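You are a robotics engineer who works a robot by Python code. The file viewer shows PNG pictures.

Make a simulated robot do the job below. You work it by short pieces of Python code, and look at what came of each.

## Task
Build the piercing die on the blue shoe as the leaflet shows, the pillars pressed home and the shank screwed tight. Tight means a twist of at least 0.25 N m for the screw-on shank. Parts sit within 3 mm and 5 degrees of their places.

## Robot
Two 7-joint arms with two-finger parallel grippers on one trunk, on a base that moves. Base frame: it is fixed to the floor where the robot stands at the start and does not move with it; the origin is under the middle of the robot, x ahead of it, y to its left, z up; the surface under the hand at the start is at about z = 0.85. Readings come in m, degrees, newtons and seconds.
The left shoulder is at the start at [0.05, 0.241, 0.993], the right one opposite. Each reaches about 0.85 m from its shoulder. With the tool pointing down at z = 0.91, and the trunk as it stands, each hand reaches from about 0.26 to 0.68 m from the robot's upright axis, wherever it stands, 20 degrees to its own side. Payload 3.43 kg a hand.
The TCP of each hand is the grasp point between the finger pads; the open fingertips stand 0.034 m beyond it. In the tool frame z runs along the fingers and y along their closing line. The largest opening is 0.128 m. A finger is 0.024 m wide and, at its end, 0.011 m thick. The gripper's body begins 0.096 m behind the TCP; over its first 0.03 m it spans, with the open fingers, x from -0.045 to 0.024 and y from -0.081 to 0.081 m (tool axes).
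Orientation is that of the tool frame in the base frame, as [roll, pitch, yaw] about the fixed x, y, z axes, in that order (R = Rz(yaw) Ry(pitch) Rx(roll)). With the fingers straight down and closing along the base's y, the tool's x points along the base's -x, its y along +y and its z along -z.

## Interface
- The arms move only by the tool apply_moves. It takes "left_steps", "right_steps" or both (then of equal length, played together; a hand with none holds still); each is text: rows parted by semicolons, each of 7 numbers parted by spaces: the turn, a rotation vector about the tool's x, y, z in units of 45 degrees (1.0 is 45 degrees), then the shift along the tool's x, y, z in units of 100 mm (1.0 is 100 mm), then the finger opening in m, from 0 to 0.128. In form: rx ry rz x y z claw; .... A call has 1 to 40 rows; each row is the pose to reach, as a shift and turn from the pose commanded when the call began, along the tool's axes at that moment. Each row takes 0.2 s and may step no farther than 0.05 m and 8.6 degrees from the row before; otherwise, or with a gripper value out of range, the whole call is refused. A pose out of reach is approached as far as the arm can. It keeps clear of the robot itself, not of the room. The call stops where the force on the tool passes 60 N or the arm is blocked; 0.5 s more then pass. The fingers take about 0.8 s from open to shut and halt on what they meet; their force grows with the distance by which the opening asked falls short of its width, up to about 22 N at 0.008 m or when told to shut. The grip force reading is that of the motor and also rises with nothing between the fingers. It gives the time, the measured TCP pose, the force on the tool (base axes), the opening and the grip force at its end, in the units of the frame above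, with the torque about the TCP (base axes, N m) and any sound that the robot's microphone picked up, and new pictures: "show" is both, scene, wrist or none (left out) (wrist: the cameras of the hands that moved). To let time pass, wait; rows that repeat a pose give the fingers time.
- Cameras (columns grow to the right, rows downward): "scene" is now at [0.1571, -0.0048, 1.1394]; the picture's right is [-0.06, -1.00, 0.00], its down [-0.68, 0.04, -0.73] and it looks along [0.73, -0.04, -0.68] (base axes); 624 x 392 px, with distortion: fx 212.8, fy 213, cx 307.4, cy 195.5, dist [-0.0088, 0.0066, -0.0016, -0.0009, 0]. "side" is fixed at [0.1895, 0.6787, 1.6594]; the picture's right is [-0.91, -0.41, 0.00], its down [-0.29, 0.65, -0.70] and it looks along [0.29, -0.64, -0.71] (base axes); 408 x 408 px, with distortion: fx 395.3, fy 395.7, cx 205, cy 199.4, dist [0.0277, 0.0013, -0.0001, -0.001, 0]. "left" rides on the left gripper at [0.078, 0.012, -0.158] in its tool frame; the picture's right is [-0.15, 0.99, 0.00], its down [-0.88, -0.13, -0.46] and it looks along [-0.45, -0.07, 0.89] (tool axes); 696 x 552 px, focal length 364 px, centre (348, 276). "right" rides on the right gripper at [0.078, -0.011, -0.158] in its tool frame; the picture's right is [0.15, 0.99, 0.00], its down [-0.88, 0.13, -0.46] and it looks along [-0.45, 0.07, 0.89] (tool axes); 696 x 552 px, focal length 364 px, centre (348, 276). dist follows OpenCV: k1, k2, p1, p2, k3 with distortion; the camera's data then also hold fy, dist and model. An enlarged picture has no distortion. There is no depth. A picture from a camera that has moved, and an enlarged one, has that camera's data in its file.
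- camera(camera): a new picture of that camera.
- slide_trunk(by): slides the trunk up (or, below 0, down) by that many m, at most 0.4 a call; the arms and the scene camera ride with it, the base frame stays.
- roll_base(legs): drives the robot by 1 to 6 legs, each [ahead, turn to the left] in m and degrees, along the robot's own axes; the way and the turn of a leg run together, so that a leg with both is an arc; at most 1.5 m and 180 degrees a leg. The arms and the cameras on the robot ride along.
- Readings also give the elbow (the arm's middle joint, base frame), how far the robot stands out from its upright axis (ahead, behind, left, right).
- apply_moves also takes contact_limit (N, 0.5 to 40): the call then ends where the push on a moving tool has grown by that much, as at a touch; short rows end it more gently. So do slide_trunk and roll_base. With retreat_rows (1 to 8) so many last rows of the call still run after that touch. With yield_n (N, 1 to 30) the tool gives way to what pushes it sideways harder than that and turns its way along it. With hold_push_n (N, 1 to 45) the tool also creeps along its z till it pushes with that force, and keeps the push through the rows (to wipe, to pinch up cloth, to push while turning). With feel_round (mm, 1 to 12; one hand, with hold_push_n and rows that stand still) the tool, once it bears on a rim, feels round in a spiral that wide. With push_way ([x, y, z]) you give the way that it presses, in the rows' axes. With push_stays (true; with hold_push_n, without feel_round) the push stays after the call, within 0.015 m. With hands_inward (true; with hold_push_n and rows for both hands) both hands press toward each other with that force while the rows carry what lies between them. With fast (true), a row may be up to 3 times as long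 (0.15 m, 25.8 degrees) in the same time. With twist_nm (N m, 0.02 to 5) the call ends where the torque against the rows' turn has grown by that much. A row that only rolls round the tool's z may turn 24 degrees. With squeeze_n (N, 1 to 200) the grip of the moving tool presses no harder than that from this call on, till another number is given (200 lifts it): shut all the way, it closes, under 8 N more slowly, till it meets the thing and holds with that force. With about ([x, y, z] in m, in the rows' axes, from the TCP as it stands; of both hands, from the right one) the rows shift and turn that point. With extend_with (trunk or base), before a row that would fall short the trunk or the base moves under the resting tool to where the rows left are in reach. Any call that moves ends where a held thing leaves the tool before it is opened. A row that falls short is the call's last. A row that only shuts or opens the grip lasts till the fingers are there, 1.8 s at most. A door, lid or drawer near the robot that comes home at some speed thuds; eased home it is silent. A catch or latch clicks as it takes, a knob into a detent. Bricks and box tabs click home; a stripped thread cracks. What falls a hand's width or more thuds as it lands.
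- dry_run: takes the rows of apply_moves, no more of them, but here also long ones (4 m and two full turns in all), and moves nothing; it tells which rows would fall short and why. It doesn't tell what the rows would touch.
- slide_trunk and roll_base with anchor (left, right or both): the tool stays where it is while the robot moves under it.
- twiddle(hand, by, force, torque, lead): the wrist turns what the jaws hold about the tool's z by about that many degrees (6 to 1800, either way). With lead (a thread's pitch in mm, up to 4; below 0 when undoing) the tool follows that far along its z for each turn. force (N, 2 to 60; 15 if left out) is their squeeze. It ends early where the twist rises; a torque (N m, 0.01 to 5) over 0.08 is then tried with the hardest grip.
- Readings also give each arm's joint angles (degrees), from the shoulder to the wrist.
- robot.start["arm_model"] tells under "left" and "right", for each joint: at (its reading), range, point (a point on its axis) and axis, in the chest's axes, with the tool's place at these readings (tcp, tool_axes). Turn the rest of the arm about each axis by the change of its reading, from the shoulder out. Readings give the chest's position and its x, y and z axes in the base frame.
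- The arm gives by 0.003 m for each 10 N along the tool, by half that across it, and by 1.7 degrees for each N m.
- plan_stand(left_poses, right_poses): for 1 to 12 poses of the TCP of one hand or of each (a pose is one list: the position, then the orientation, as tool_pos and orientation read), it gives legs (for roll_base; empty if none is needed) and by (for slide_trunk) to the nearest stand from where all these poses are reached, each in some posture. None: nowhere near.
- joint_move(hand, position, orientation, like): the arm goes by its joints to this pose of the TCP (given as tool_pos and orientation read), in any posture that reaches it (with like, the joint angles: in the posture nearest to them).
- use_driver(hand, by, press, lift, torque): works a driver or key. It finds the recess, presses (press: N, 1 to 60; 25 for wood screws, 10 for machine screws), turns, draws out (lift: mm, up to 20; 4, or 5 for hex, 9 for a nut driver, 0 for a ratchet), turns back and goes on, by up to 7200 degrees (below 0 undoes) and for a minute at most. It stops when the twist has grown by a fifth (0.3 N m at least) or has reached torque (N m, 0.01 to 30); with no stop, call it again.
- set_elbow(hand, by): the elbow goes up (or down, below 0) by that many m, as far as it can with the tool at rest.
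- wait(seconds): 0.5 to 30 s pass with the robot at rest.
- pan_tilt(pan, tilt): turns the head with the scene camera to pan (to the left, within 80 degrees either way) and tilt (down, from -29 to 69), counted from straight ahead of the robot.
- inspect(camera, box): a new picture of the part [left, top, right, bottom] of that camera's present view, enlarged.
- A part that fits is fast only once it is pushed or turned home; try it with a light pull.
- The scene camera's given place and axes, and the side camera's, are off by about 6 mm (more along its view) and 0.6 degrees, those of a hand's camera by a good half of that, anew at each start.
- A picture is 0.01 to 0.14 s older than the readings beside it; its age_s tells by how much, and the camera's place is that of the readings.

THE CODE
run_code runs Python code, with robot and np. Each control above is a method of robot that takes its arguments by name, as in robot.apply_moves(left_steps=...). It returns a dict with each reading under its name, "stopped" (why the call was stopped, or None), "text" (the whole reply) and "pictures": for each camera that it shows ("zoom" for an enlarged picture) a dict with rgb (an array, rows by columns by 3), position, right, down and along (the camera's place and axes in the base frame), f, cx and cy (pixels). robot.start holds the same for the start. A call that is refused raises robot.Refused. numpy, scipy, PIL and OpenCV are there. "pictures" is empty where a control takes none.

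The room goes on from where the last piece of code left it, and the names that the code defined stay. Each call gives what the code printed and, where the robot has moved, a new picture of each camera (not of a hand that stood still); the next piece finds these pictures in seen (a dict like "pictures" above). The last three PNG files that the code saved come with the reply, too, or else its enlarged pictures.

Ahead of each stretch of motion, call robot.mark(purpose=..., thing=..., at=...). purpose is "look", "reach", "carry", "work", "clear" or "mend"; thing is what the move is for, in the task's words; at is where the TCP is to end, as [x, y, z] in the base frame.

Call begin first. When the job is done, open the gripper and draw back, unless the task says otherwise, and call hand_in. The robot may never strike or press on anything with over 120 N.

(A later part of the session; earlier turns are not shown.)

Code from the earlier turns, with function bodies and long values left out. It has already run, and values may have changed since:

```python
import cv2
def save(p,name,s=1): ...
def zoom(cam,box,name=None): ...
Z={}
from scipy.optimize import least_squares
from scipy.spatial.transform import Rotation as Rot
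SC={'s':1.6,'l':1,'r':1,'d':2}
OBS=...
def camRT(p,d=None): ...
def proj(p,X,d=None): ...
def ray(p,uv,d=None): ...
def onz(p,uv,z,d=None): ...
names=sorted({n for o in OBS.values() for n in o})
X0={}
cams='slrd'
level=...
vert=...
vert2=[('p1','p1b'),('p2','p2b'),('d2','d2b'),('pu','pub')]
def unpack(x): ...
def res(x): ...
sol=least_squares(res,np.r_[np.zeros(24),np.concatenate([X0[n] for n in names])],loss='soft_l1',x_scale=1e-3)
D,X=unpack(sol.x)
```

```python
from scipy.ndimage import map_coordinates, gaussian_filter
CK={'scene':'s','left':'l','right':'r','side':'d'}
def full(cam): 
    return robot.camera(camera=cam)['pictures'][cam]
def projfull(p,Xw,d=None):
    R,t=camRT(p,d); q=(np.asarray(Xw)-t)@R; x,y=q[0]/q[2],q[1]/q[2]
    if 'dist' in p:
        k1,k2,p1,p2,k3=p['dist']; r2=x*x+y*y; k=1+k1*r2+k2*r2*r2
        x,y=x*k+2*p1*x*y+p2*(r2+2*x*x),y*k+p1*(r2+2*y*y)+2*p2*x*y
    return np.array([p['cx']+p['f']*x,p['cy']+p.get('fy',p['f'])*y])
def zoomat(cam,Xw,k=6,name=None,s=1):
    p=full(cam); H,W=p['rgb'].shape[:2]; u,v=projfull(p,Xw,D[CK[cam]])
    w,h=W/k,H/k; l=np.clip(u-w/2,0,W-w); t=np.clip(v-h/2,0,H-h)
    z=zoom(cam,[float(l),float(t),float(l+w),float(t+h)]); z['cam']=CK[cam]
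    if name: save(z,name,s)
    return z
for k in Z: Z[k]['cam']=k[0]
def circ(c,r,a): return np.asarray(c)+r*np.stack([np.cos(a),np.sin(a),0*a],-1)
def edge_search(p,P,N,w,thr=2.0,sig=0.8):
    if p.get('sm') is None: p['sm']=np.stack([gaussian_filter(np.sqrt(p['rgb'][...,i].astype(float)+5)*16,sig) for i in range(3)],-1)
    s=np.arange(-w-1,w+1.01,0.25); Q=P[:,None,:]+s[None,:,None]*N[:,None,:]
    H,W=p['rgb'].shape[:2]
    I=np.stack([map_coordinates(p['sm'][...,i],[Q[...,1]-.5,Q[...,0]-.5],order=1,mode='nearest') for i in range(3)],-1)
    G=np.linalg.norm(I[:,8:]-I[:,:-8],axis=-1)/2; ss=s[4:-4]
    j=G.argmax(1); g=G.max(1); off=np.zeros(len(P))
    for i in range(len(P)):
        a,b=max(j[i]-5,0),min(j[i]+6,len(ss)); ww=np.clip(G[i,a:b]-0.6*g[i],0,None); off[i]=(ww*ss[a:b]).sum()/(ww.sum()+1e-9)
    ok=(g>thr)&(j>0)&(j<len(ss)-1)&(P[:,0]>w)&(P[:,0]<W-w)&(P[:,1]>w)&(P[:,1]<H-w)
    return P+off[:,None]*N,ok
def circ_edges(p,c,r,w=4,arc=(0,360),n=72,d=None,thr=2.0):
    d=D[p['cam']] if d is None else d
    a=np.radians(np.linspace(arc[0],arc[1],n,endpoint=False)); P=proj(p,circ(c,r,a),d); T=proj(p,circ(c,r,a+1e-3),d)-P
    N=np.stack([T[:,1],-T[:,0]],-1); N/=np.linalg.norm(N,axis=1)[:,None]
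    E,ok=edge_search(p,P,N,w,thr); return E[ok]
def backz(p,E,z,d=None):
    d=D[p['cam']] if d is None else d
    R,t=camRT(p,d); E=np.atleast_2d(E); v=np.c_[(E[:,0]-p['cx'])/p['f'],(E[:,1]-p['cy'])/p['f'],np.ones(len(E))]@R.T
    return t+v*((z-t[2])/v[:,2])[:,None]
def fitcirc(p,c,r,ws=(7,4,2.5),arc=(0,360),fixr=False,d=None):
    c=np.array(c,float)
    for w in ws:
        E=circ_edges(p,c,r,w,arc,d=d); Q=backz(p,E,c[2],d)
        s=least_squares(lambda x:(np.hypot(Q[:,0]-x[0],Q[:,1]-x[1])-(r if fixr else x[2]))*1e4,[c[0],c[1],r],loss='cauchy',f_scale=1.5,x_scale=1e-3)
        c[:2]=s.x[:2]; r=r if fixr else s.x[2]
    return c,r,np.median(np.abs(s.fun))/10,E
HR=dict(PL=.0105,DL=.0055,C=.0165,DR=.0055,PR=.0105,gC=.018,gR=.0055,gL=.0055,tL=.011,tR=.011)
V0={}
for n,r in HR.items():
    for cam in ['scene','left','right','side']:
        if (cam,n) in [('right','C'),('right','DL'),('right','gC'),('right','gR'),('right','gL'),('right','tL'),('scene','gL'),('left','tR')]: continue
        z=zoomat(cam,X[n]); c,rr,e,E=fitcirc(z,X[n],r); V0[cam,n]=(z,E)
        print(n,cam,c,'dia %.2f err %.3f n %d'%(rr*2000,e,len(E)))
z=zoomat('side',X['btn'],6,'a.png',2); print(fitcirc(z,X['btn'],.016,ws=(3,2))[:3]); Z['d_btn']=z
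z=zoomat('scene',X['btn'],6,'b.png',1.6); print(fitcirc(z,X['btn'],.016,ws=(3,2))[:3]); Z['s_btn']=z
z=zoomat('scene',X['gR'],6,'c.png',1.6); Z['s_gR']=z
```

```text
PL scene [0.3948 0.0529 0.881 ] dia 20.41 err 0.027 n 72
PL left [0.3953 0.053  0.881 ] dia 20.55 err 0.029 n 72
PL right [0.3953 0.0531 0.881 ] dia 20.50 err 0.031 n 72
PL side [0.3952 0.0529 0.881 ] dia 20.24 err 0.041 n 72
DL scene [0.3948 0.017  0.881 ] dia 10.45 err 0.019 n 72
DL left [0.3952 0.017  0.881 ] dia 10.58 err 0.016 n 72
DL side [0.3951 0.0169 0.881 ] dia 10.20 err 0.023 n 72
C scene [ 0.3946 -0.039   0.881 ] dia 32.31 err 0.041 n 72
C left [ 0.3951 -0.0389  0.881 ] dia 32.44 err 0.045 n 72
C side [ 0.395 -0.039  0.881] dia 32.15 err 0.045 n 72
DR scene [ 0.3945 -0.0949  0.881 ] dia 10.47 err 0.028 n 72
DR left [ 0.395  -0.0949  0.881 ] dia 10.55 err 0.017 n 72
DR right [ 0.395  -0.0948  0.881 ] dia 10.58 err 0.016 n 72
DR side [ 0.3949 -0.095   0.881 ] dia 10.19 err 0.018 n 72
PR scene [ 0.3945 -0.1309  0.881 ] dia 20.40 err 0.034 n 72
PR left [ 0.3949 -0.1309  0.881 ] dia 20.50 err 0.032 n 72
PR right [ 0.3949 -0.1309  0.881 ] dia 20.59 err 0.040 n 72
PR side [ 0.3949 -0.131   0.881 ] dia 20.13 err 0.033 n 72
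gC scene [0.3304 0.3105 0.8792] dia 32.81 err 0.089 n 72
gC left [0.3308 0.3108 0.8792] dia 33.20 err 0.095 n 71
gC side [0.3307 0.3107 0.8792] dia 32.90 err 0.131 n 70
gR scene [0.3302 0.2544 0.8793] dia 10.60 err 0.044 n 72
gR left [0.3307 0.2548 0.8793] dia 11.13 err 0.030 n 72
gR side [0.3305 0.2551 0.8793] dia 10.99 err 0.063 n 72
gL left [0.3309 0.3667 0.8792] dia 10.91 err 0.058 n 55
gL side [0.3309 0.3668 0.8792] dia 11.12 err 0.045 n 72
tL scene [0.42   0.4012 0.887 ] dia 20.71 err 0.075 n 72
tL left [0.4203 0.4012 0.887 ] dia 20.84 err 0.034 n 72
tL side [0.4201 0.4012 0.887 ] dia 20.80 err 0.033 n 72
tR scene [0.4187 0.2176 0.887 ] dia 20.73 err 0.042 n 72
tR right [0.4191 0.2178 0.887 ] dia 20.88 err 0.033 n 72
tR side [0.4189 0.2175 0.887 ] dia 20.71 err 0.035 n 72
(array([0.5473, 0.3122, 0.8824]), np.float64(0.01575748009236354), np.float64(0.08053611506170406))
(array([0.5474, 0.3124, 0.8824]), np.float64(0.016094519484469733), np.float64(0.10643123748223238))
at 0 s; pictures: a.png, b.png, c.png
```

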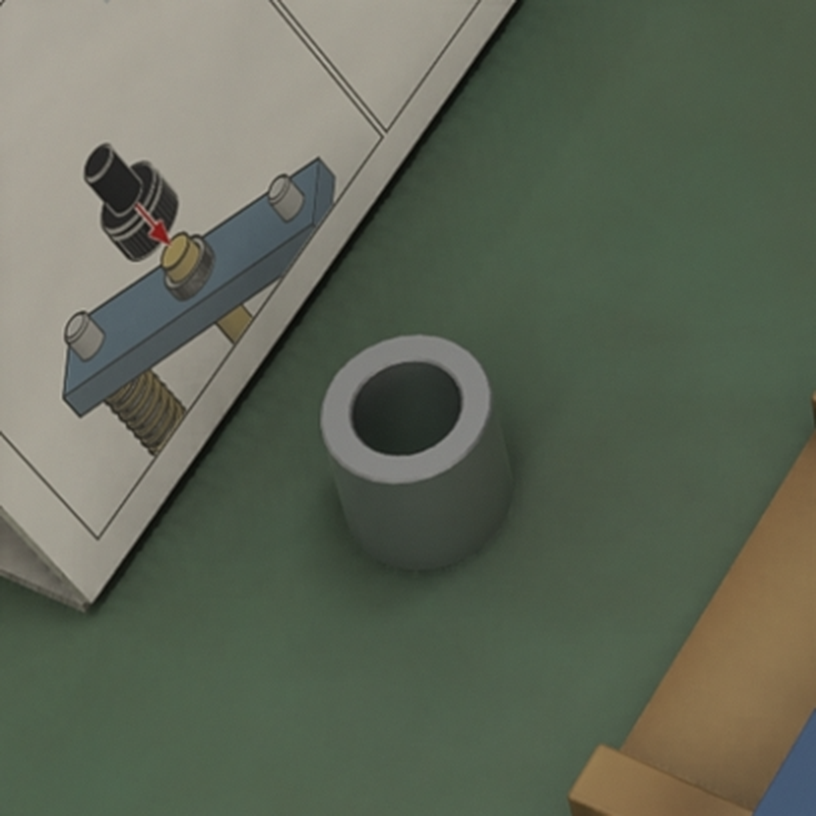

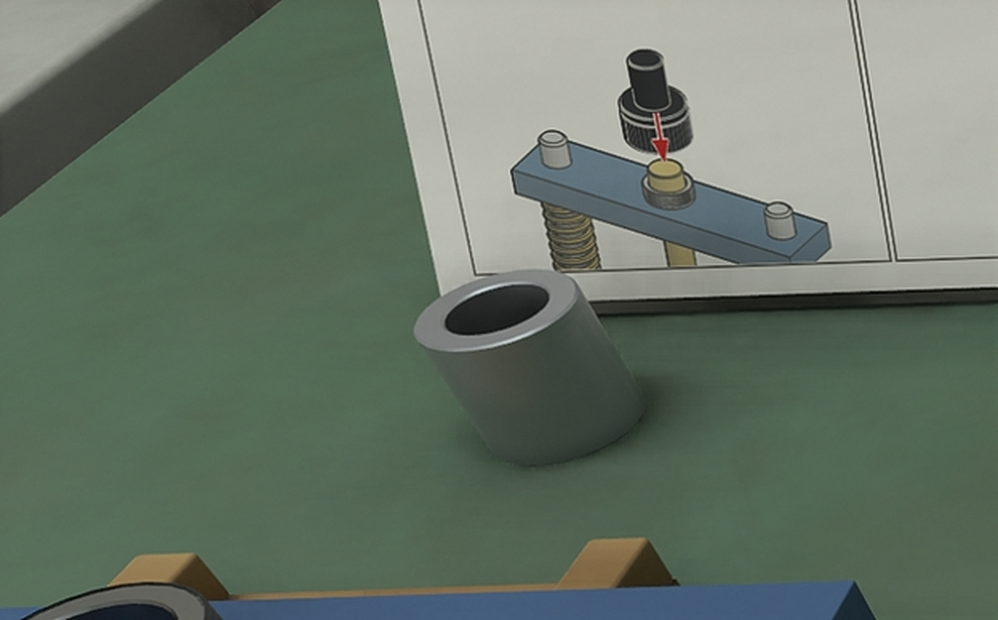

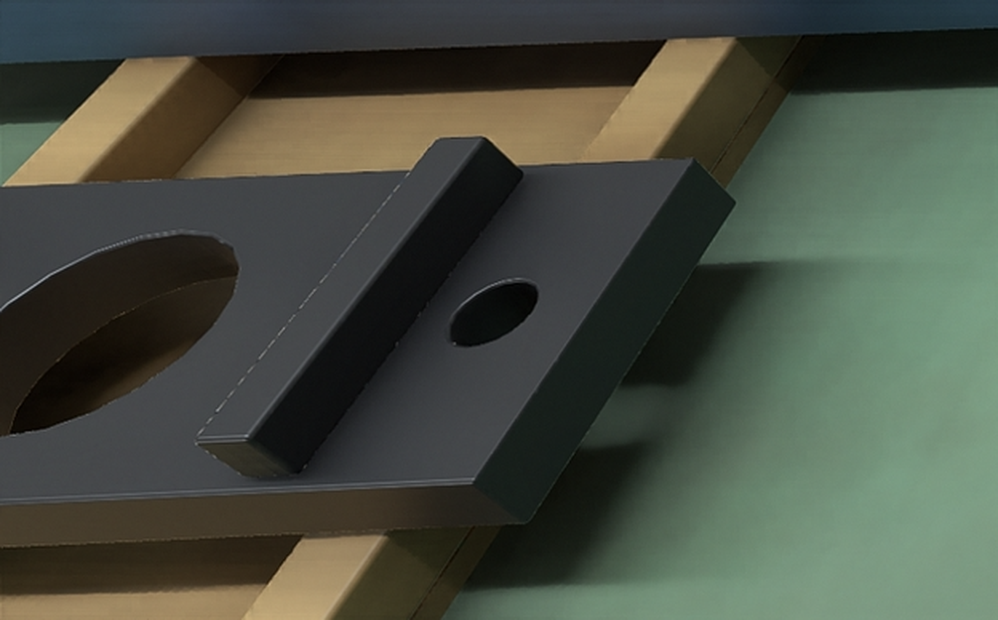

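```python
S=robot.start
def pose(r,h): return np.array(r[h+'_tool_pos'],float),Rot.from_euler('xyz',r[h+'_orientation'],degrees=True).as_matrix()
def montage(ims,name,cols=2,s=1):
    ims=[i['rgb'] if isinstance(i,dict) else i for i in ims]
    H=max(i.shape[0] for i in ims);W=max(i.shape[1] for i in ims); rows=-(-len(ims)//cols)
    M=np.zeros((rows*H,cols*W,3),np.uint8)
    for k,i in enumerate(ims): M[k//cols*H:k//cols*H+i.shape[0],k%cols*W:k%cols*W+i.shape[1]]=i
    save(M,name,s)
def bright(p,g=0.6): return (255*(p['rgb']/255.)**g).astype(np.uint8)
def draw(p,polys,d=None,g=0.7,col=(255,0,0),im=None):
    im=bright(p,g).copy() if im is None else im
    d=D[p['cam']] if d is None else d
    for P in polys:
        q=proj(p,np.array(P),d)-.5; cv2.polylines(im,[np.round(q*16).astype(np.int32)],False,col,1,cv2.LINE_AA,4)
    return im
def tipbox(t,R,gap,s):
    y0=s*gap/2;y1=s*(gap/2+.011)
    return [t+R@np.array(v) for v in [(.012,y0,.034),(-.012,y0,.034),(-.012,y1,.034),(.012,y1,.034),(.012,y0,.034)]]
ims=[];FT={}
for h in ['left','right']:
    t,R=pose(S,h)
    for s in (-1,1):
        z=zoomat(h,t+R@np.array([0,s*.066,.025]),6); FT[h,s]=z; ims.append(draw(z,[tipbox(t,R,.128,s)]))
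montage(ims,'a.png')
t,R=pose(S,'right'); ims=[]
for cam,k in [('scene',4),('side',6),('left',6)]:
    z=zoomat(cam,t+R@np.array([0,.066,.025]),k); FT['R',cam]=z; ims.append(draw(z,[tipbox(t,R,.128,1),tipbox(t,R,.128,-1)]))
montage(ims,'b.png')
```

```text
at 0 s; pictures: a.png, b.png
```

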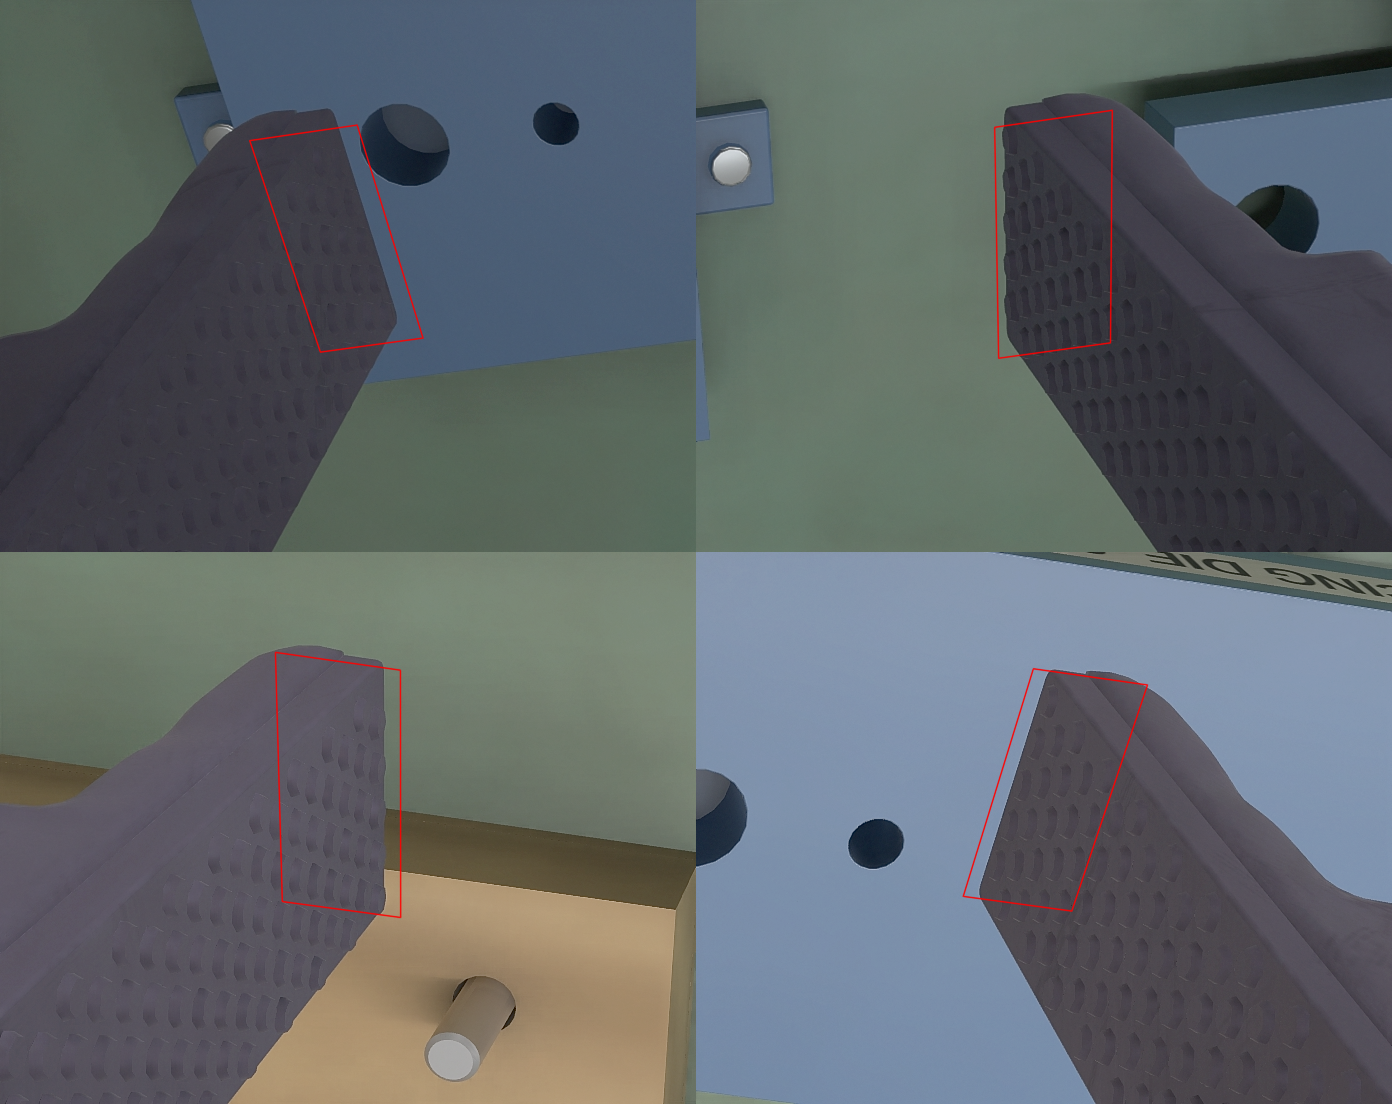

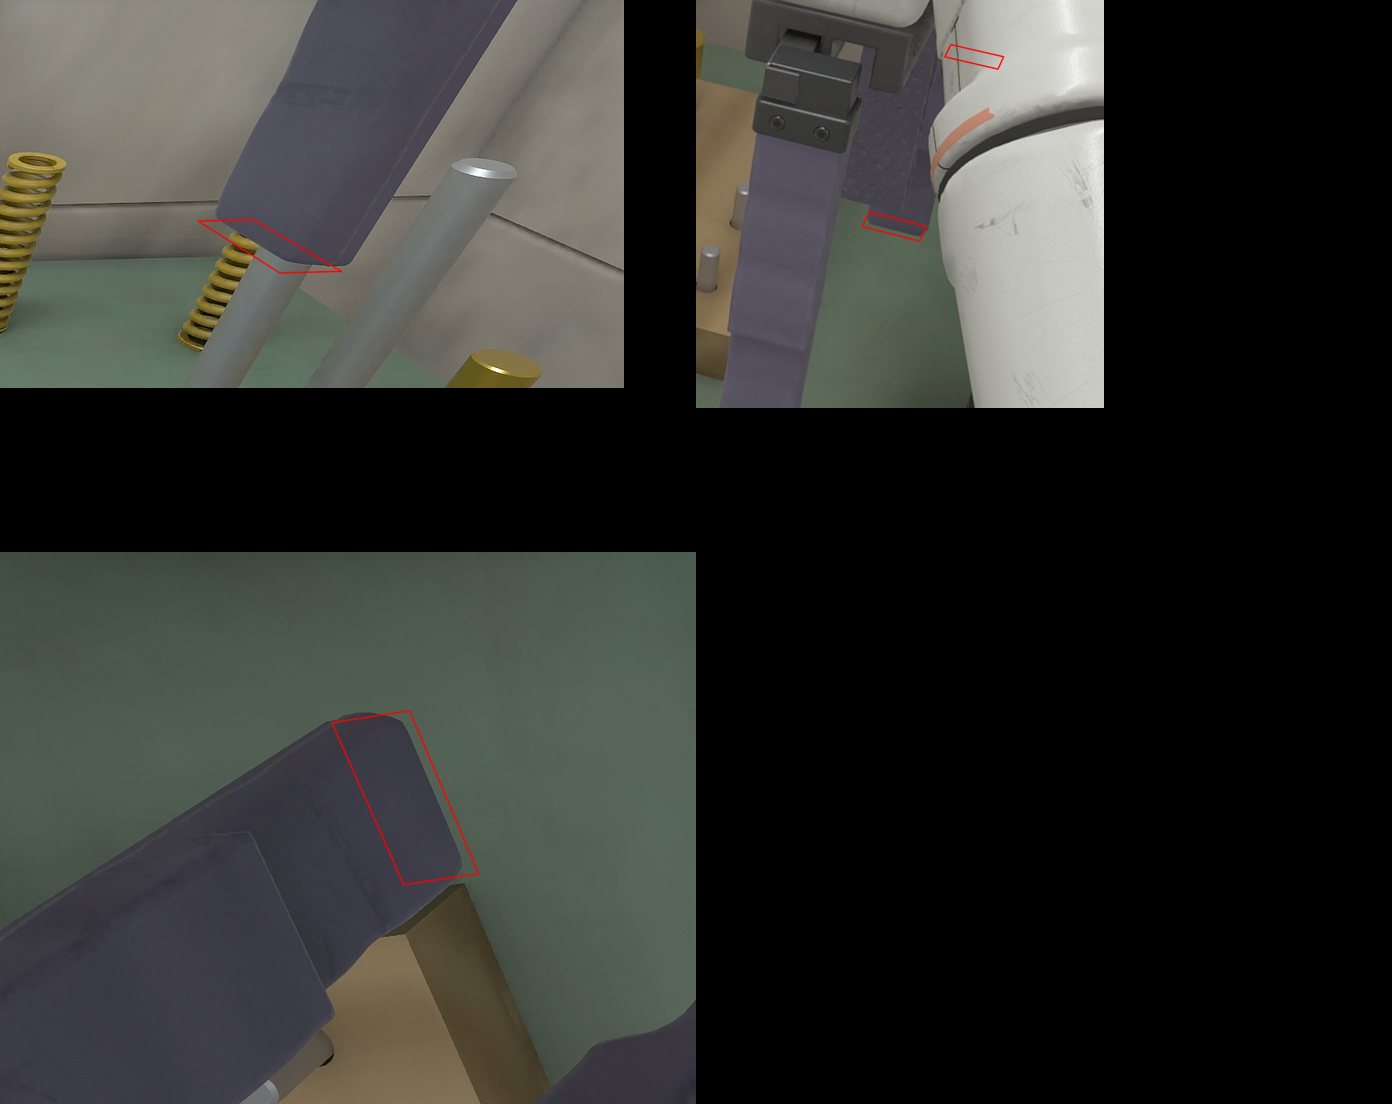

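```python
def score(p,c,r,arc):
    a=np.radians(np.linspace(*arc,40)); d=D[p['cam']]; P=proj(p,circ(c,r,a),d); T=proj(p,circ(c,r,a+1e-3),d)-P
    N=np.stack([T[:,1],-T[:,0]],-1); N/=np.linalg.norm(N,axis=1)[:,None]; g=gaussian_filter(p['rgb'].astype(float).mean(-1),1)
    f=lambda Q:map_coordinates(g,[Q[:,1]-.5,Q[:,0]-.5],order=1)
    return abs(np.mean(f(P+N)-f(P-N)))
for n in ['PL','DL','C','PR']:
    p=V0['left',n][0]; v=X[n]-p['position']; a0=np.degrees(np.arctan2(v[1],v[0]))
    ds=np.arange(.006,.032,.00025); sc=[score(p,X[n]-[0,0,dd],HR[n]-.0002,(a0-25,a0+25)) for dd in ds]
    print(n,[(round(ds[i],4),round(sc[i],1)) for i in range(1,len(ds)-1) if sc[i]>sc[i-1] and sc[i]>sc[i+1] and sc[i]>3])
def vheight(p,uv,xy,d=None):
    t,v=ray(p,uv,D[p['cam']] if d is None else d); s=((np.array(xy[:2])-t[:2])@v[:2])/(v[:2]@v[:2]); return t+s*v
p=Z['s_gR']; b=backz(p,np.array([[301,474],[523,176],[249,477]])/1.6,.8792); print('rail base',b, 'top',vheight(p,np.array([248,437])/1.6,b[0]))
print('plate bottom',vheight(p,np.array([526,523])/1.6,X['gNR']))
print('leaflet corner',backz(Z['d_btn'],np.array([[90,606],[515,0]])/2,.855))
def tri(obs):
    A=np.zeros((3,3));bb=np.zeros(3)
    for p,uv in obs:
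        t,v=ray(p,uv,D[p['cam']]); M=np.eye(3)-np.outer(v,v); A+=M; bb+=M@t
    return np.linalg.solve(A,bb)
ps=dict(S['pictures']['scene'],cam='s');pd=dict(S['pictures']['side'],cam='d')
print('leaflet top',tri([(ps,(107,6)),(pd,(8,207))]),tri([(ps,(318,6)),(pd,(127,98))]))
print('table far corner',backz(Z['d_block'],np.array([[135,142]])/2,.852), 'near edge',backz(ps,np.array([[200,378],[600,356]]),.852))
AM=S['arm_model']
def fk(h,q,chest=np.array([0,0,.9929])):
    m=AM[h]; R=np.eye(3); t=np.zeros(3); pts=[]
    for i in range(7):
        a=np.array(m['axis'][i]); a=a/np.linalg.norm(a); p=np.array(m['point'][i]); pts.append(R@p+t+chest)
        Ri=Rot.from_rotvec(a*np.radians(q[i]-m['at'][i])).as_matrix(); t=R@(p-Ri@p)+t; R=R@Ri
    return R@np.array(m['tcp'])+t+chest,R@np.array(m['tool_axes']).T,np.array(pts)
def ik(h,t,R,q0=None,chest=np.array([0,0,.9929])):
    m=AM[h]; rg=np.array(m['range']); q0=np.clip(m['at'] if q0 is None else q0,rg[:,0]+1,rg[:,1]-1)
    def f(q):
        tt,RR,_=fk(h,q,chest); return np.r_[(tt-t)*1000,np.degrees(Rot.from_matrix(RR.T@R).as_rotvec())*3,(q-q0)*.01]
    s=least_squares(f,q0,bounds=(rg[:,0],rg[:,1])); return s.x.round(0),round(np.linalg.norm(s.fun[:6]),1),fk(h,s.x,chest)[2][3]
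R0=np.diag([-1.,1,-1])
def ori(yaw=0,tilt=0): return Rot.from_euler('z',yaw,degrees=True).as_matrix()@Rot.from_euler('y',-tilt,degrees=True).as_matrix()@R0
for h,t,yaw,tilt in [('left',(.547,.312,.905),0,0),('left',(.395,-.039,.915),0,0),('left',(.33,.311,.903),90,0),('left',(.33,.311,.903),-90,0),('left',(.395,-.039,.915),90,0),('left',(.395,-.039,.915),-90,0),('left',(.395,-.039,1.08),-90,0),
  ('right',(.42,-.374,.925),0,0),('right',(.395,.017,.93),0,0),('right',(.484,-.374,1.06),0,0),('right',(.395,.053,1.06),0,0),('right',(.395,.053,1.15),0,0),('right',(.706,-.323,.95),0,0),('right',(.706,-.323,.94),-10,30),('right',(.67,-.464,.94),-20,30),('right',(.67,-.464,.94),-20,40),('right',(.395,.053,1.13),45,35),('right',(.395,-.131,1.13),30,35),('right',(.247,-.289,.90),0,0)]:
    print(h,t,yaw,tilt,*ik(h,np.array(t),ori(yaw,tilt)))
z=zoom('scene',[190,112,250,158]); save(z,'a.png',2)
```

```text
PL [(np.float64(0.0193), np.float64(16.1))]
DL [(np.float64(0.0198), np.float64(13.9)), (np.float64(0.0288), np.float64(14.4))]
C [(np.float64(0.0195), np.float64(14.3))]
PR [(np.float64(0.0195), np.float64(11.8))]
rail base [[0.3061 0.2653 0.8792]
 [0.355  0.2654 0.8792]
 [0.3061 0.272  0.8792]] top [0.3061 0.2653 0.8891]
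plate bottom [0.3036 0.2411 0.8679]
leaflet corner [[0.5909 0.36   0.855 ]
 [0.5917 0.2069 0.855 ]]
leaflet top [0.7406 0.3617 1.1181] [ 0.7434 -0.0598  1.1165]
table far corner [[ 0.8101 -0.5836  0.852 ]] near edge [[ 0.1931  0.0993  0.852 ]
 [ 0.1904 -0.3193  0.852 ]]
left (0.547, 0.312, 0.905) 0 0 [ 127.   37. -127.   70.  -59.   89. -157.] 0.0 [0.264  0.4135 1.1377]
left (0.395, -0.039, 0.915) 0 0 [ 135.    1. -115.   87.  -41.   76. -112.] 0.0 [0.2738 0.2302 1.2081]
left (0.33, 0.311, 0.903) 90 0 [ 161.   65. -141.  124.  -60.   91.  -44.] 0.0 [0.111  0.5163 1.1235]
left (0.33, 0.311, 0.903) -90 0 [ 102.   61.  -69.  137.  -72.  115. -172.] 89.1 [0.211  0.5037 1.0334]
left (0.395, -0.039, 0.915) 90 0 [ 154.  -12. -139.   87.   -9.   66.  -44.] 0.0 [0.1965 0.1614 1.255 ]
left (0.395, -0.039, 0.915) -90 0 [  93.    2.  -64.   92.  -88.  115. -172.] 27.2 [0.3595 0.2342 1.0193]
left (0.395, -0.039, 1.08) -90 0 [ 116.    3.  -62.   77.  -72.  115. -172.] 51.4 [0.3244 0.2377 1.1385]
right (0.42, -0.374, 0.925) 0 0 [ 134.   65. -115.   99.  -70.  102. -148.] 0.0 [ 0.1632 -0.5135  1.0906]
right (0.395, 0.017, 0.93) 0 0 [ 129.    8. -105.   89.  -51.   84. -107.] 0.0 [ 0.2936 -0.2654  1.1841]
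right (0.484, -0.374, 1.06) 0 0 [ 136.   42. -113.   61.  -65.  115. -163.] 0.0 [ 0.222  -0.4365  1.1626]
right (0.395, 0.053, 1.06) 0 0 [ 138.   -3. -100.   61.  -42.  102. -115.] 0.0 [ 0.261  -0.2045  1.2179]
right (0.395, 0.053, 1.15) 0 0 [ 153.  -21. -143.   31.   -2.  115. -139.] 1.1 [ 0.1953 -0.12    1.2393]
right (0.706, -0.323, 0.95) 0 0 [ 108.   17.  -92.   21.  -90.   94. -172.] 50.2 [ 0.3389 -0.3105  1.0837]
right (0.706, -0.323, 0.94) -10 30 [ 118.   29. -119.   53.  -77.   68. -149.] 0.0 [ 0.3004 -0.3785  1.1152]
right (0.67, -0.464, 0.94) -20 30 [ 121.   43. -122.   54.  -80.   69. -152.] 0.0 [ 0.2611 -0.4381  1.1076]
right (0.67, -0.464, 0.94) -20 40 [ 124.   50. -123.   70.  -93.   60. -139.] 0.0 [ 0.2325 -0.4674  1.1025]
right (0.395, 0.053, 1.13) 45 35 [ 141.   19.  -88.   90.  -59.   77. -145.] 0.0 [ 0.2371 -0.3209  1.2277]
right (0.395, -0.131, 1.13) 30 35 [ 146.   45.  -91.  105.  -61.   87. -143.] 0.0 [ 0.1795 -0.4473  1.1859]
right (0.247, -0.289, 0.9) 0 0 [ 143.   78. -108.  140.  -57.  104. -116.] 0.0 [ 0.1045 -0.5408  1.0544]
at 0 s; pictures: a.png
```

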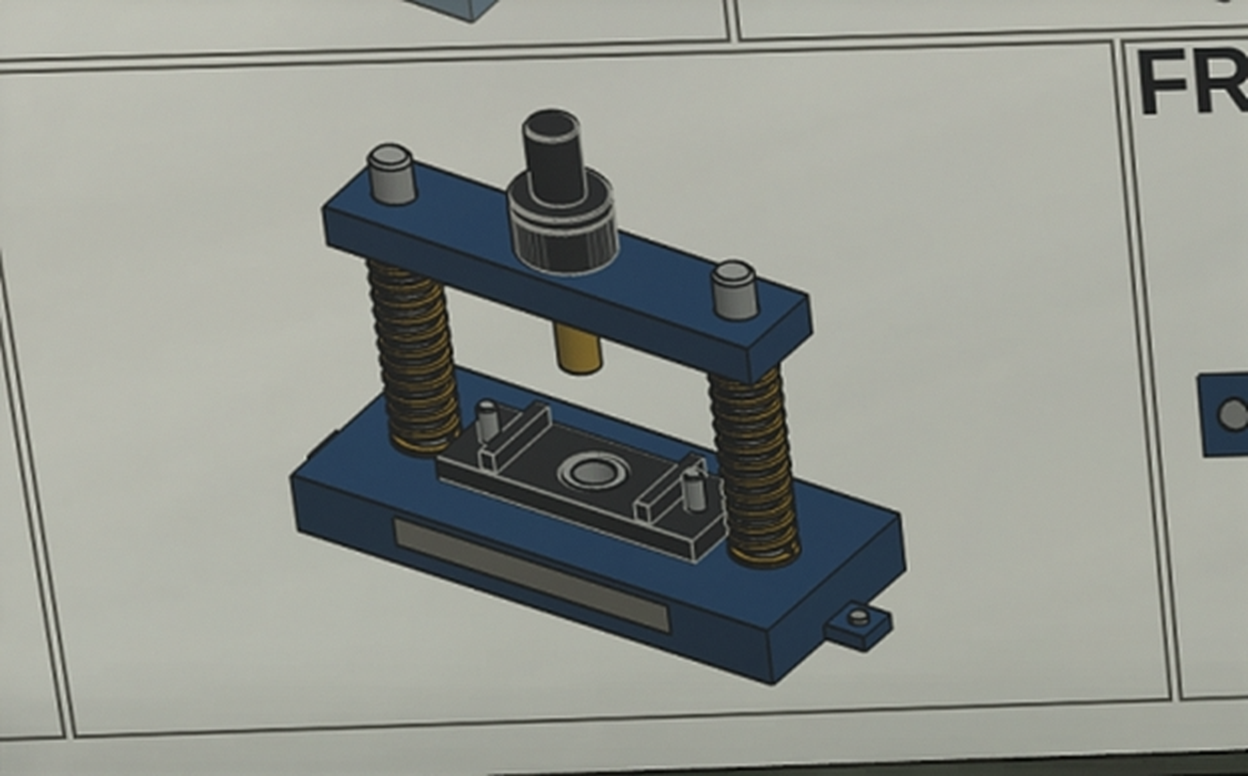

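```python
LAST=dict(S); GAP={'left':.128,'right':.128}
def rep(r,hs=('left','right')):
    global LAST
    LAST={**LAST,**r}
    print('t',r['time'],'stopped:',r['stopped'],'chest',r.get('chest position'))
    for h in hs: print(' ',h,r[h+'_tool_pos'],r[h+'_orientation'],'F',r[h+'_ft_force'],'M',r[h+'_moment'],'gap',r[h+'_finger_gap'],r[h+'_grip_force'],'q',r[h+'_joint angles'])
    ex={k:v for k,v in r.items() if k not in S}
    if ex: print('  extra',ex)
def dense(h,wps,blend,v,w):
    t0,Rc=pose(LAST,h); P=[np.r_[0,0,0,t0,GAP[h]]]; Rl=Rc
    for wp in wps:
        p,R,g=(list(wp)+[None,None])[:3]; R=Rl if R is None else R; Rl=R
        P.append(np.r_[Rot.from_matrix(R@Rc.T).as_rotvec(),p,P[-1][6] if g is None else g])
    pts=[P[0]]
    for i in range(1,len(P)-1):
        la=np.linalg.norm((P[i]-P[i-1])[3:6])+1e-9; lb=np.linalg.norm((P[i+1]-P[i])[3:6])+1e-9
        b=blend[i-1] if isinstance(blend,(list,tuple)) else blend
        A=P[i]+(P[i-1]-P[i])*min(b/la,.5 if i>1 else .9); B=P[i]+(P[i+1]-P[i])*min(b/lb,.5 if i<len(P)-2 else .9)
        for u in np.linspace(0,1,12): pts.append((1-u)**2*A+2*u*(1-u)*P[i]+u*u*B)
    pts.append(P[-1]); pts=np.array(pts); d=np.diff(pts,axis=0)
    dt=np.maximum(np.linalg.norm(d[:,3:6],axis=1)/v,np.degrees(np.linalg.norm(d[:,:3],axis=1))/w)+1e-9
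    return pts,np.r_[0,np.cumsum(dt)]
def rows(h,wps,blend=.04,v=.2,w=38,n=None,ramp=.5):
    t0,Rc=pose(LAST,h); pts,T=dense(h,wps,blend,v,w)
    n=n or max(2,int(np.ceil((T[-1]+ramp)/.2)))
    tt=np.linspace(0,n*.2,n*20+1); sp=np.minimum(1,np.minimum(tt,n*.2-tt)/max(ramp,1e-6)); s=np.r_[0,np.cumsum((sp[1:]+sp[:-1])/2)]; s=(s/s[-1]*T[-1])[20::20]
    Q=np.stack([np.interp(s,T,pts[:,j]) for j in range(7)],-1)
    return [np.r_[np.degrees(Rc.T@q[:3])/45,Rc.T@(q[3:6]-t0)*10,q[6]] for q in Q]
def txt(rs): return '; '.join(' '.join('%.5f'%x for x in r) for r in rs)
def go(h,wps,blend=.04,v=.2,w=38,ramp=.5,pre=None,post=None,dry=False,**kw):
    g0=GAP[h]; rs=[]
    if pre is not None: rs=[np.r_[np.zeros(6),pre]]; GAP[h]=pre
    rs+=rows(h,wps,blend,v,w,ramp=ramp); GAP[h]=g0
    if post is not None: rs.append(np.r_[rs[-1][:6],post])
    if dry: r=robot.dry_run(**{h+'_steps':txt(rs)}); print(len(rs),'rows:',r['text']); return r
    r=robot.apply_moves(**{h+'_steps':txt(rs)},**kw); GAP[h]=rs[-1][6]; rep(r,(h,)); return r
A=np.array
tgt=A([.5473,.3123,.945])
wps=[(tgt+[0,0,.05],R0,.06),(tgt,R0,.06)]
r=go('left',wps,dry=True)
```

```text
15 rows: every row is in reach
at 0 s; pictures: scene, side
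```

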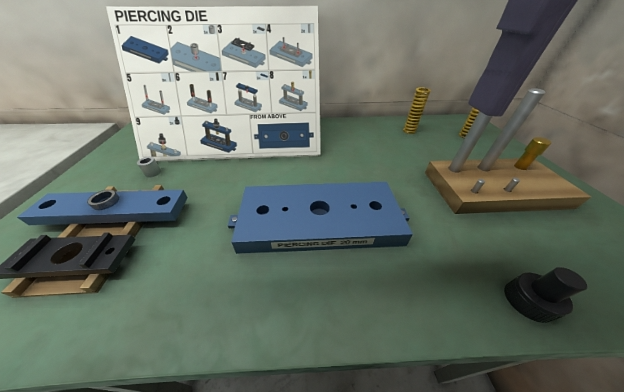

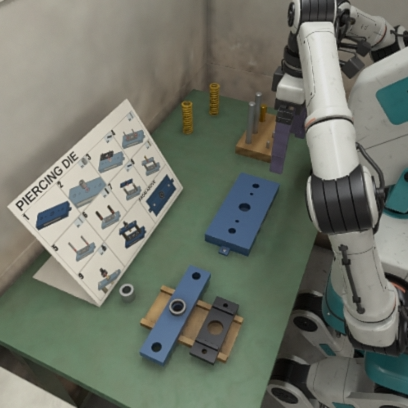

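```python
robot.mark(purpose='reach',thing='die button',at=[.5473,.3123,.9055])
r=go('left',wps); print(r['text'])
t,R=pose(LAST,'left'); g=LAST['left_finger_gap']; ims=[]; CA=np.linspace(0,2*np.pi,49)
for cam,k in [('left',3),('scene',4),('side',6)]:
    z=zoomat(cam,X['btn']+[0,0,.012],k); Z['pre1',cam]=z; ims.append(draw(z,[tipbox(t,R,g,1),tipbox(t,R,g,-1),circ(X['btn'],.016,CA)])); print(z['position'])
montage(ims,'a.png')
```

```text
t 3.5 stopped: None chest [-0.0004, -0.0005, 0.9926]
  left [0.5451, 0.3111, 0.9442] [179.9, -0.1, -179.9] F [-0.3, -0.2, -0.1] M [0.03, 0.0, -0.01] gap 0.0604 0.0 q [127.0, 35.9, -121.5, 65.1, -60.3, 95.9, -157.4]
  extra {"left joints allow a turn about the tool's z of": [10.0, -330.0]}
time: 3.5
left_tool_pos: [0.5451, 0.3111, 0.9442]
left_orientation: [179.9, -0.1, -179.9]
left_ft_force: [-0.3, -0.2, -0.1]
left_moment: [0.03, 0.0, -0.01]
left_finger_gap: 0.0604
left_grip_force: 0.0
left_joint angles: [127.0, 35.9, -121.5, 65.1, -60.3, 95.9, -157.4]
left_elbow: [0.2643, 0.4074, 1.141]
right_tool_pos: [0.3056, -0.212, 1.1044]
right_orientation: [179.9, 0.0, -179.9]
right_ft_force: [-0.9, -0.2, 0.3]
right_moment: [0.02, 0.01, -0.01]
right_finger_gap: 0.128
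right_grip_force: 0.1
right_joint angles: [150.5, 43.3, -99.3, 97.1, -40.1, 115.2, -118.2]
right_elbow: [0.1706, -0.4394, 1.2001]
left joints allow a turn about the tool's z of: [10.0, -330.0]
trunk travel left (down, up): [-0.164, 0.237]
robot x, y, heading: [-0.0001, 0.0001, 0.1]
stands out: [0.591, 0.28, 0.48, 0.506]
chest position: [-0.0004, -0.0005, 0.9926]
chest axes: [[1.0, 0.0, 0.0], [0.0, 1.0, 0.0001], [0.0, -0.0001, 1.0]]
head pan, tilt: [-3.2, 42.9]
[0.4686 0.322  1.1019]
[ 0.1571 -0.0049  1.1391]
[0.1895 0.6787 1.6594]
at 4 s; pictures: scene, left, side, a.png
```

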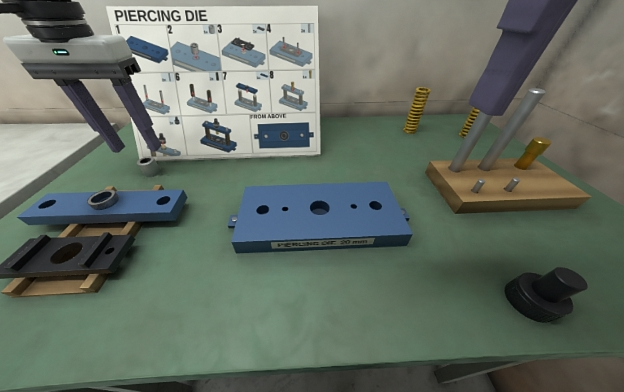

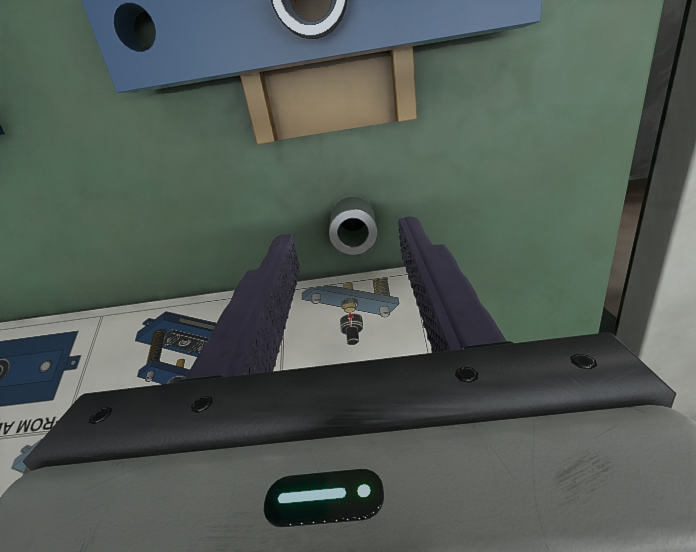

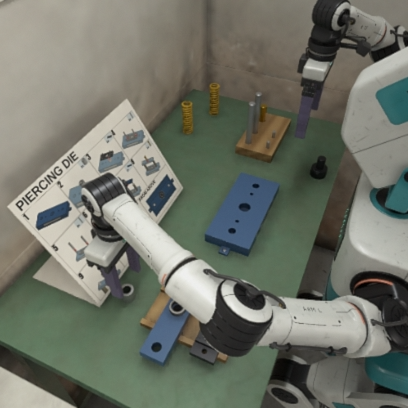

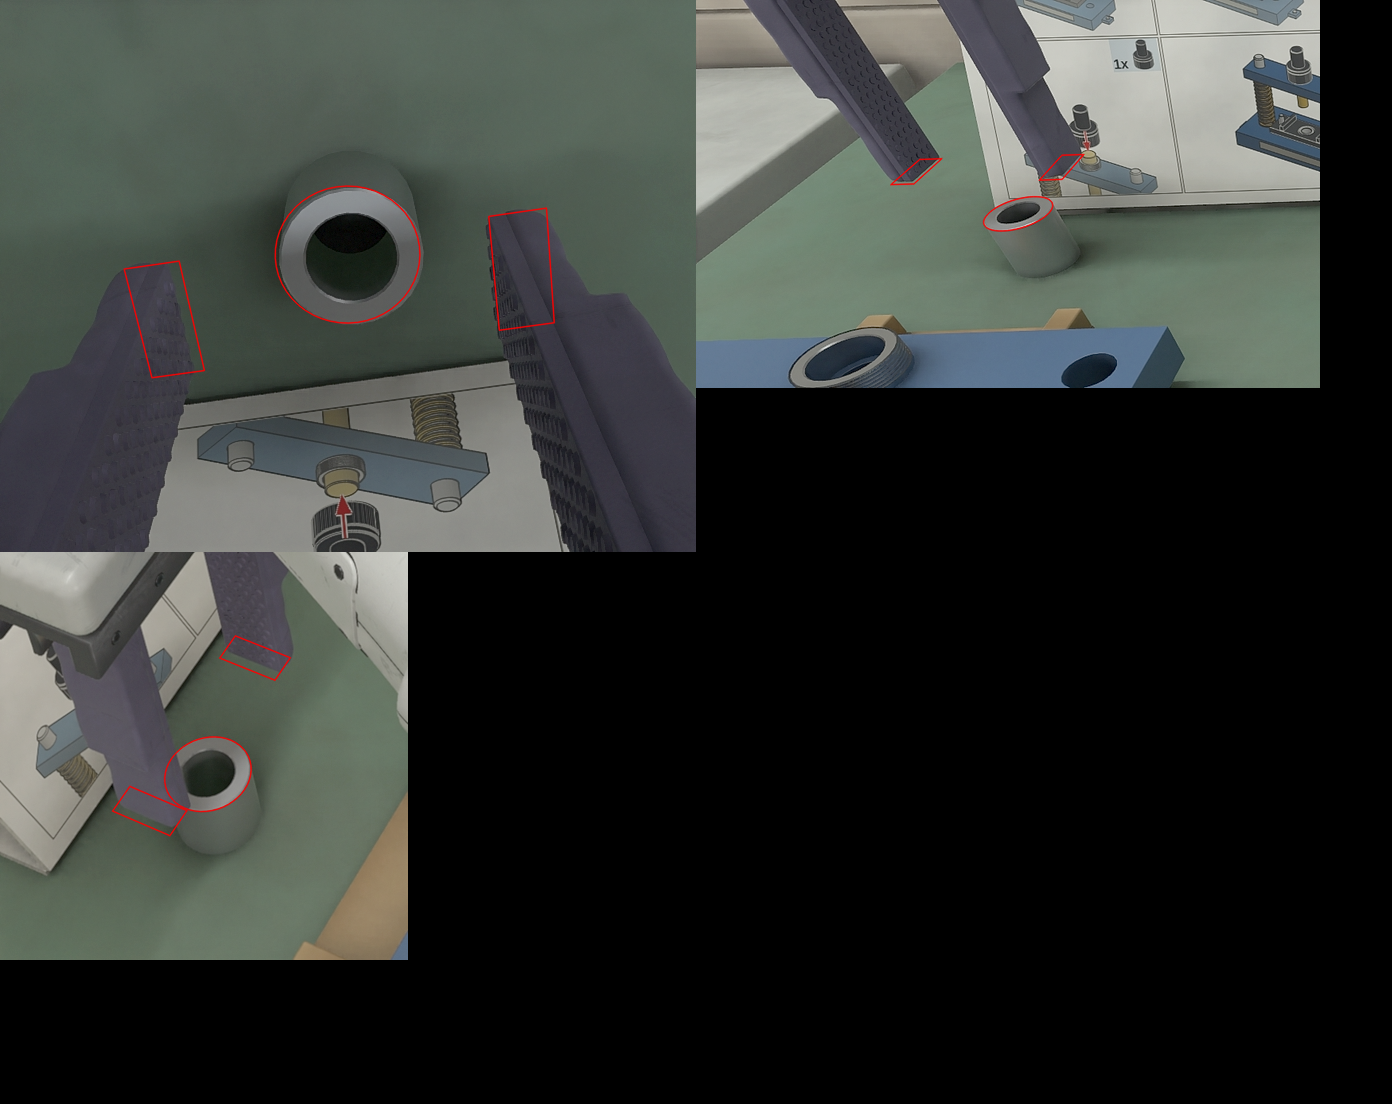

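```python
CMD={'left':(tgt.copy(),R0.copy()),'right':pose(S,'right')}
def do(h,rs,**kw):
    t0,Rc=pose(LAST,h); r=robot.apply_moves(**{h+'_steps':txt(rs)},**kw); GAP[h]=rs[-1][6]; rep(r,(h,))
    t1,R1=pose(LAST,h); print('  miss mm',((t1-t0-Rc@rs[-1][3:6]/10)*1000).round(1)); return r
def go(h,wps,blend=.04,v=.2,w=38,ramp=.5,pre=None,post=None,dry=False,**kw):
    g0=GAP[h]; rs=[]
    if pre is not None: rs=[np.r_[np.zeros(6),pre]]; GAP[h]=pre
    rs+=rows(h,wps,blend,v,w,ramp=ramp); GAP[h]=g0
    if post is not None: rs.append(np.r_[rs[-1][:6],post])
    if dry: r=robot.dry_run(**{h+'_steps':txt(rs)}); print(len(rs),'rows:',r['text']); return r
    return do(h,rs,**kw)
r=go('left',[(A([.5473,.3136,.9048]),R0,.05)],v=.08,ramp=.3,post=0)
t,R=pose(LAST,'left'); g=LAST['left_finger_gap']; ims=[]
for cam,k in [('left',4),('scene',6),('side',6)]:
    z=zoomat(cam,X['btn'],k); Z['g1',cam]=z; ims.append(draw(z,[tipbox(t,R,g,1),tipbox(t,R,g,-1),circ(X['btn'],.016,CA)]))
montage(ims,'a.png',3)
```

```text
t 5.0 stopped: None chest [-0.0003, -0.0004, 0.9926]
  left [0.5479, 0.3136, 0.9062] [-179.9, 0.1, -179.7] F [-0.9, -0.5, -0.3] M [-0.02, 0.03, -0.01] gap 0.0 16.6 q [123.9, 38.2, -121.7, 69.2, -62.5, 91.1, -155.9]
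  extra {"left joints allow a turn about the tool's z of": [10.0, -330.0]}
  miss mm [0.6 0.  1.4]
at 5 s; pictures: scene, left, side
```

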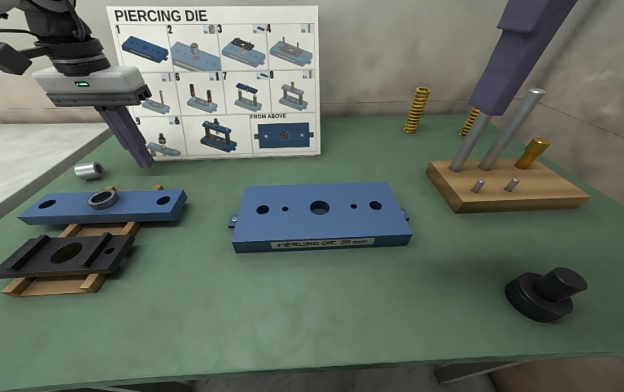

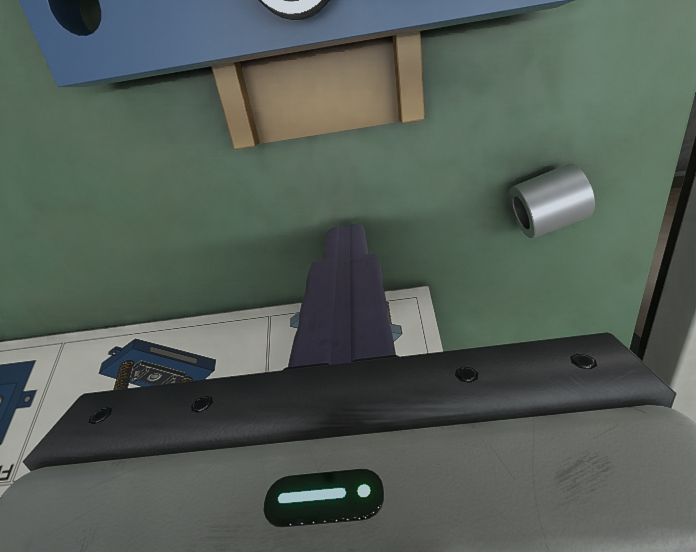

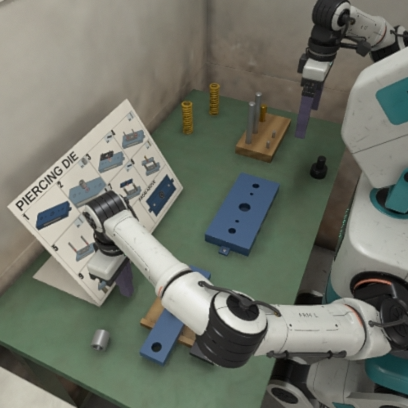

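```python
print(r['text'])
montage(ims,'a.png',2)
c=backz(dict(seen['left'],cam='l'),[[553,201]],.868)[0]; print(c)
ims=[]
for cam,k in [('left',4),('scene',6),('side',6)]:
    z=zoomat(cam,c,k); Z['m1',cam]=z; ims.append(bright(z,.8))
montage(ims,'b.png',2)
```

```text
time: 5.0
left_tool_pos: [0.5479, 0.3136, 0.9062]
left_orientation: [-179.9, 0.1, -179.7]
left_ft_force: [-0.9, -0.5, -0.3]
left_moment: [-0.02, 0.03, -0.01]
left_finger_gap: 0.0
left_grip_force: 16.6
left_joint angles: [123.9, 38.2, -121.7, 69.2, -62.5, 91.1, -155.9]
left_elbow: [0.2647, 0.4207, 1.1246]
right_tool_pos: [0.3057, -0.2119, 1.1044]
right_orientation: [179.9, 0.0, -179.9]
right_ft_force: [-0.3, -0.5, 0.4]
right_moment: [-0.03, 0.0, -0.02]
right_finger_gap: 0.128
right_grip_force: 0.0
right_joint angles: [150.5, 43.3, -99.3, 97.1, -40.1, 115.2, -118.2]
right_elbow: [0.1706, -0.4394, 1.2001]
left joints allow a turn about the tool's z of: [10.0, -330.0]
trunk travel left (down, up): [-0.164, 0.237]
robot x, y, heading: [-0.0001, 0.0001, 0.1]
stands out: [0.593, 0.28, 0.491, 0.506]
chest position: [-0.0003, -0.0004, 0.9926]
chest axes: [[1.0, 0.0, -0.0002], [0.0, 1.0, 0.0], [0.0002, 0.0, 1.0]]
head pan, tilt: [-3.2, 42.9]
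[0.5402 0.4311 0.868 ]
at 5 s; pictures: a.png, b.png
```

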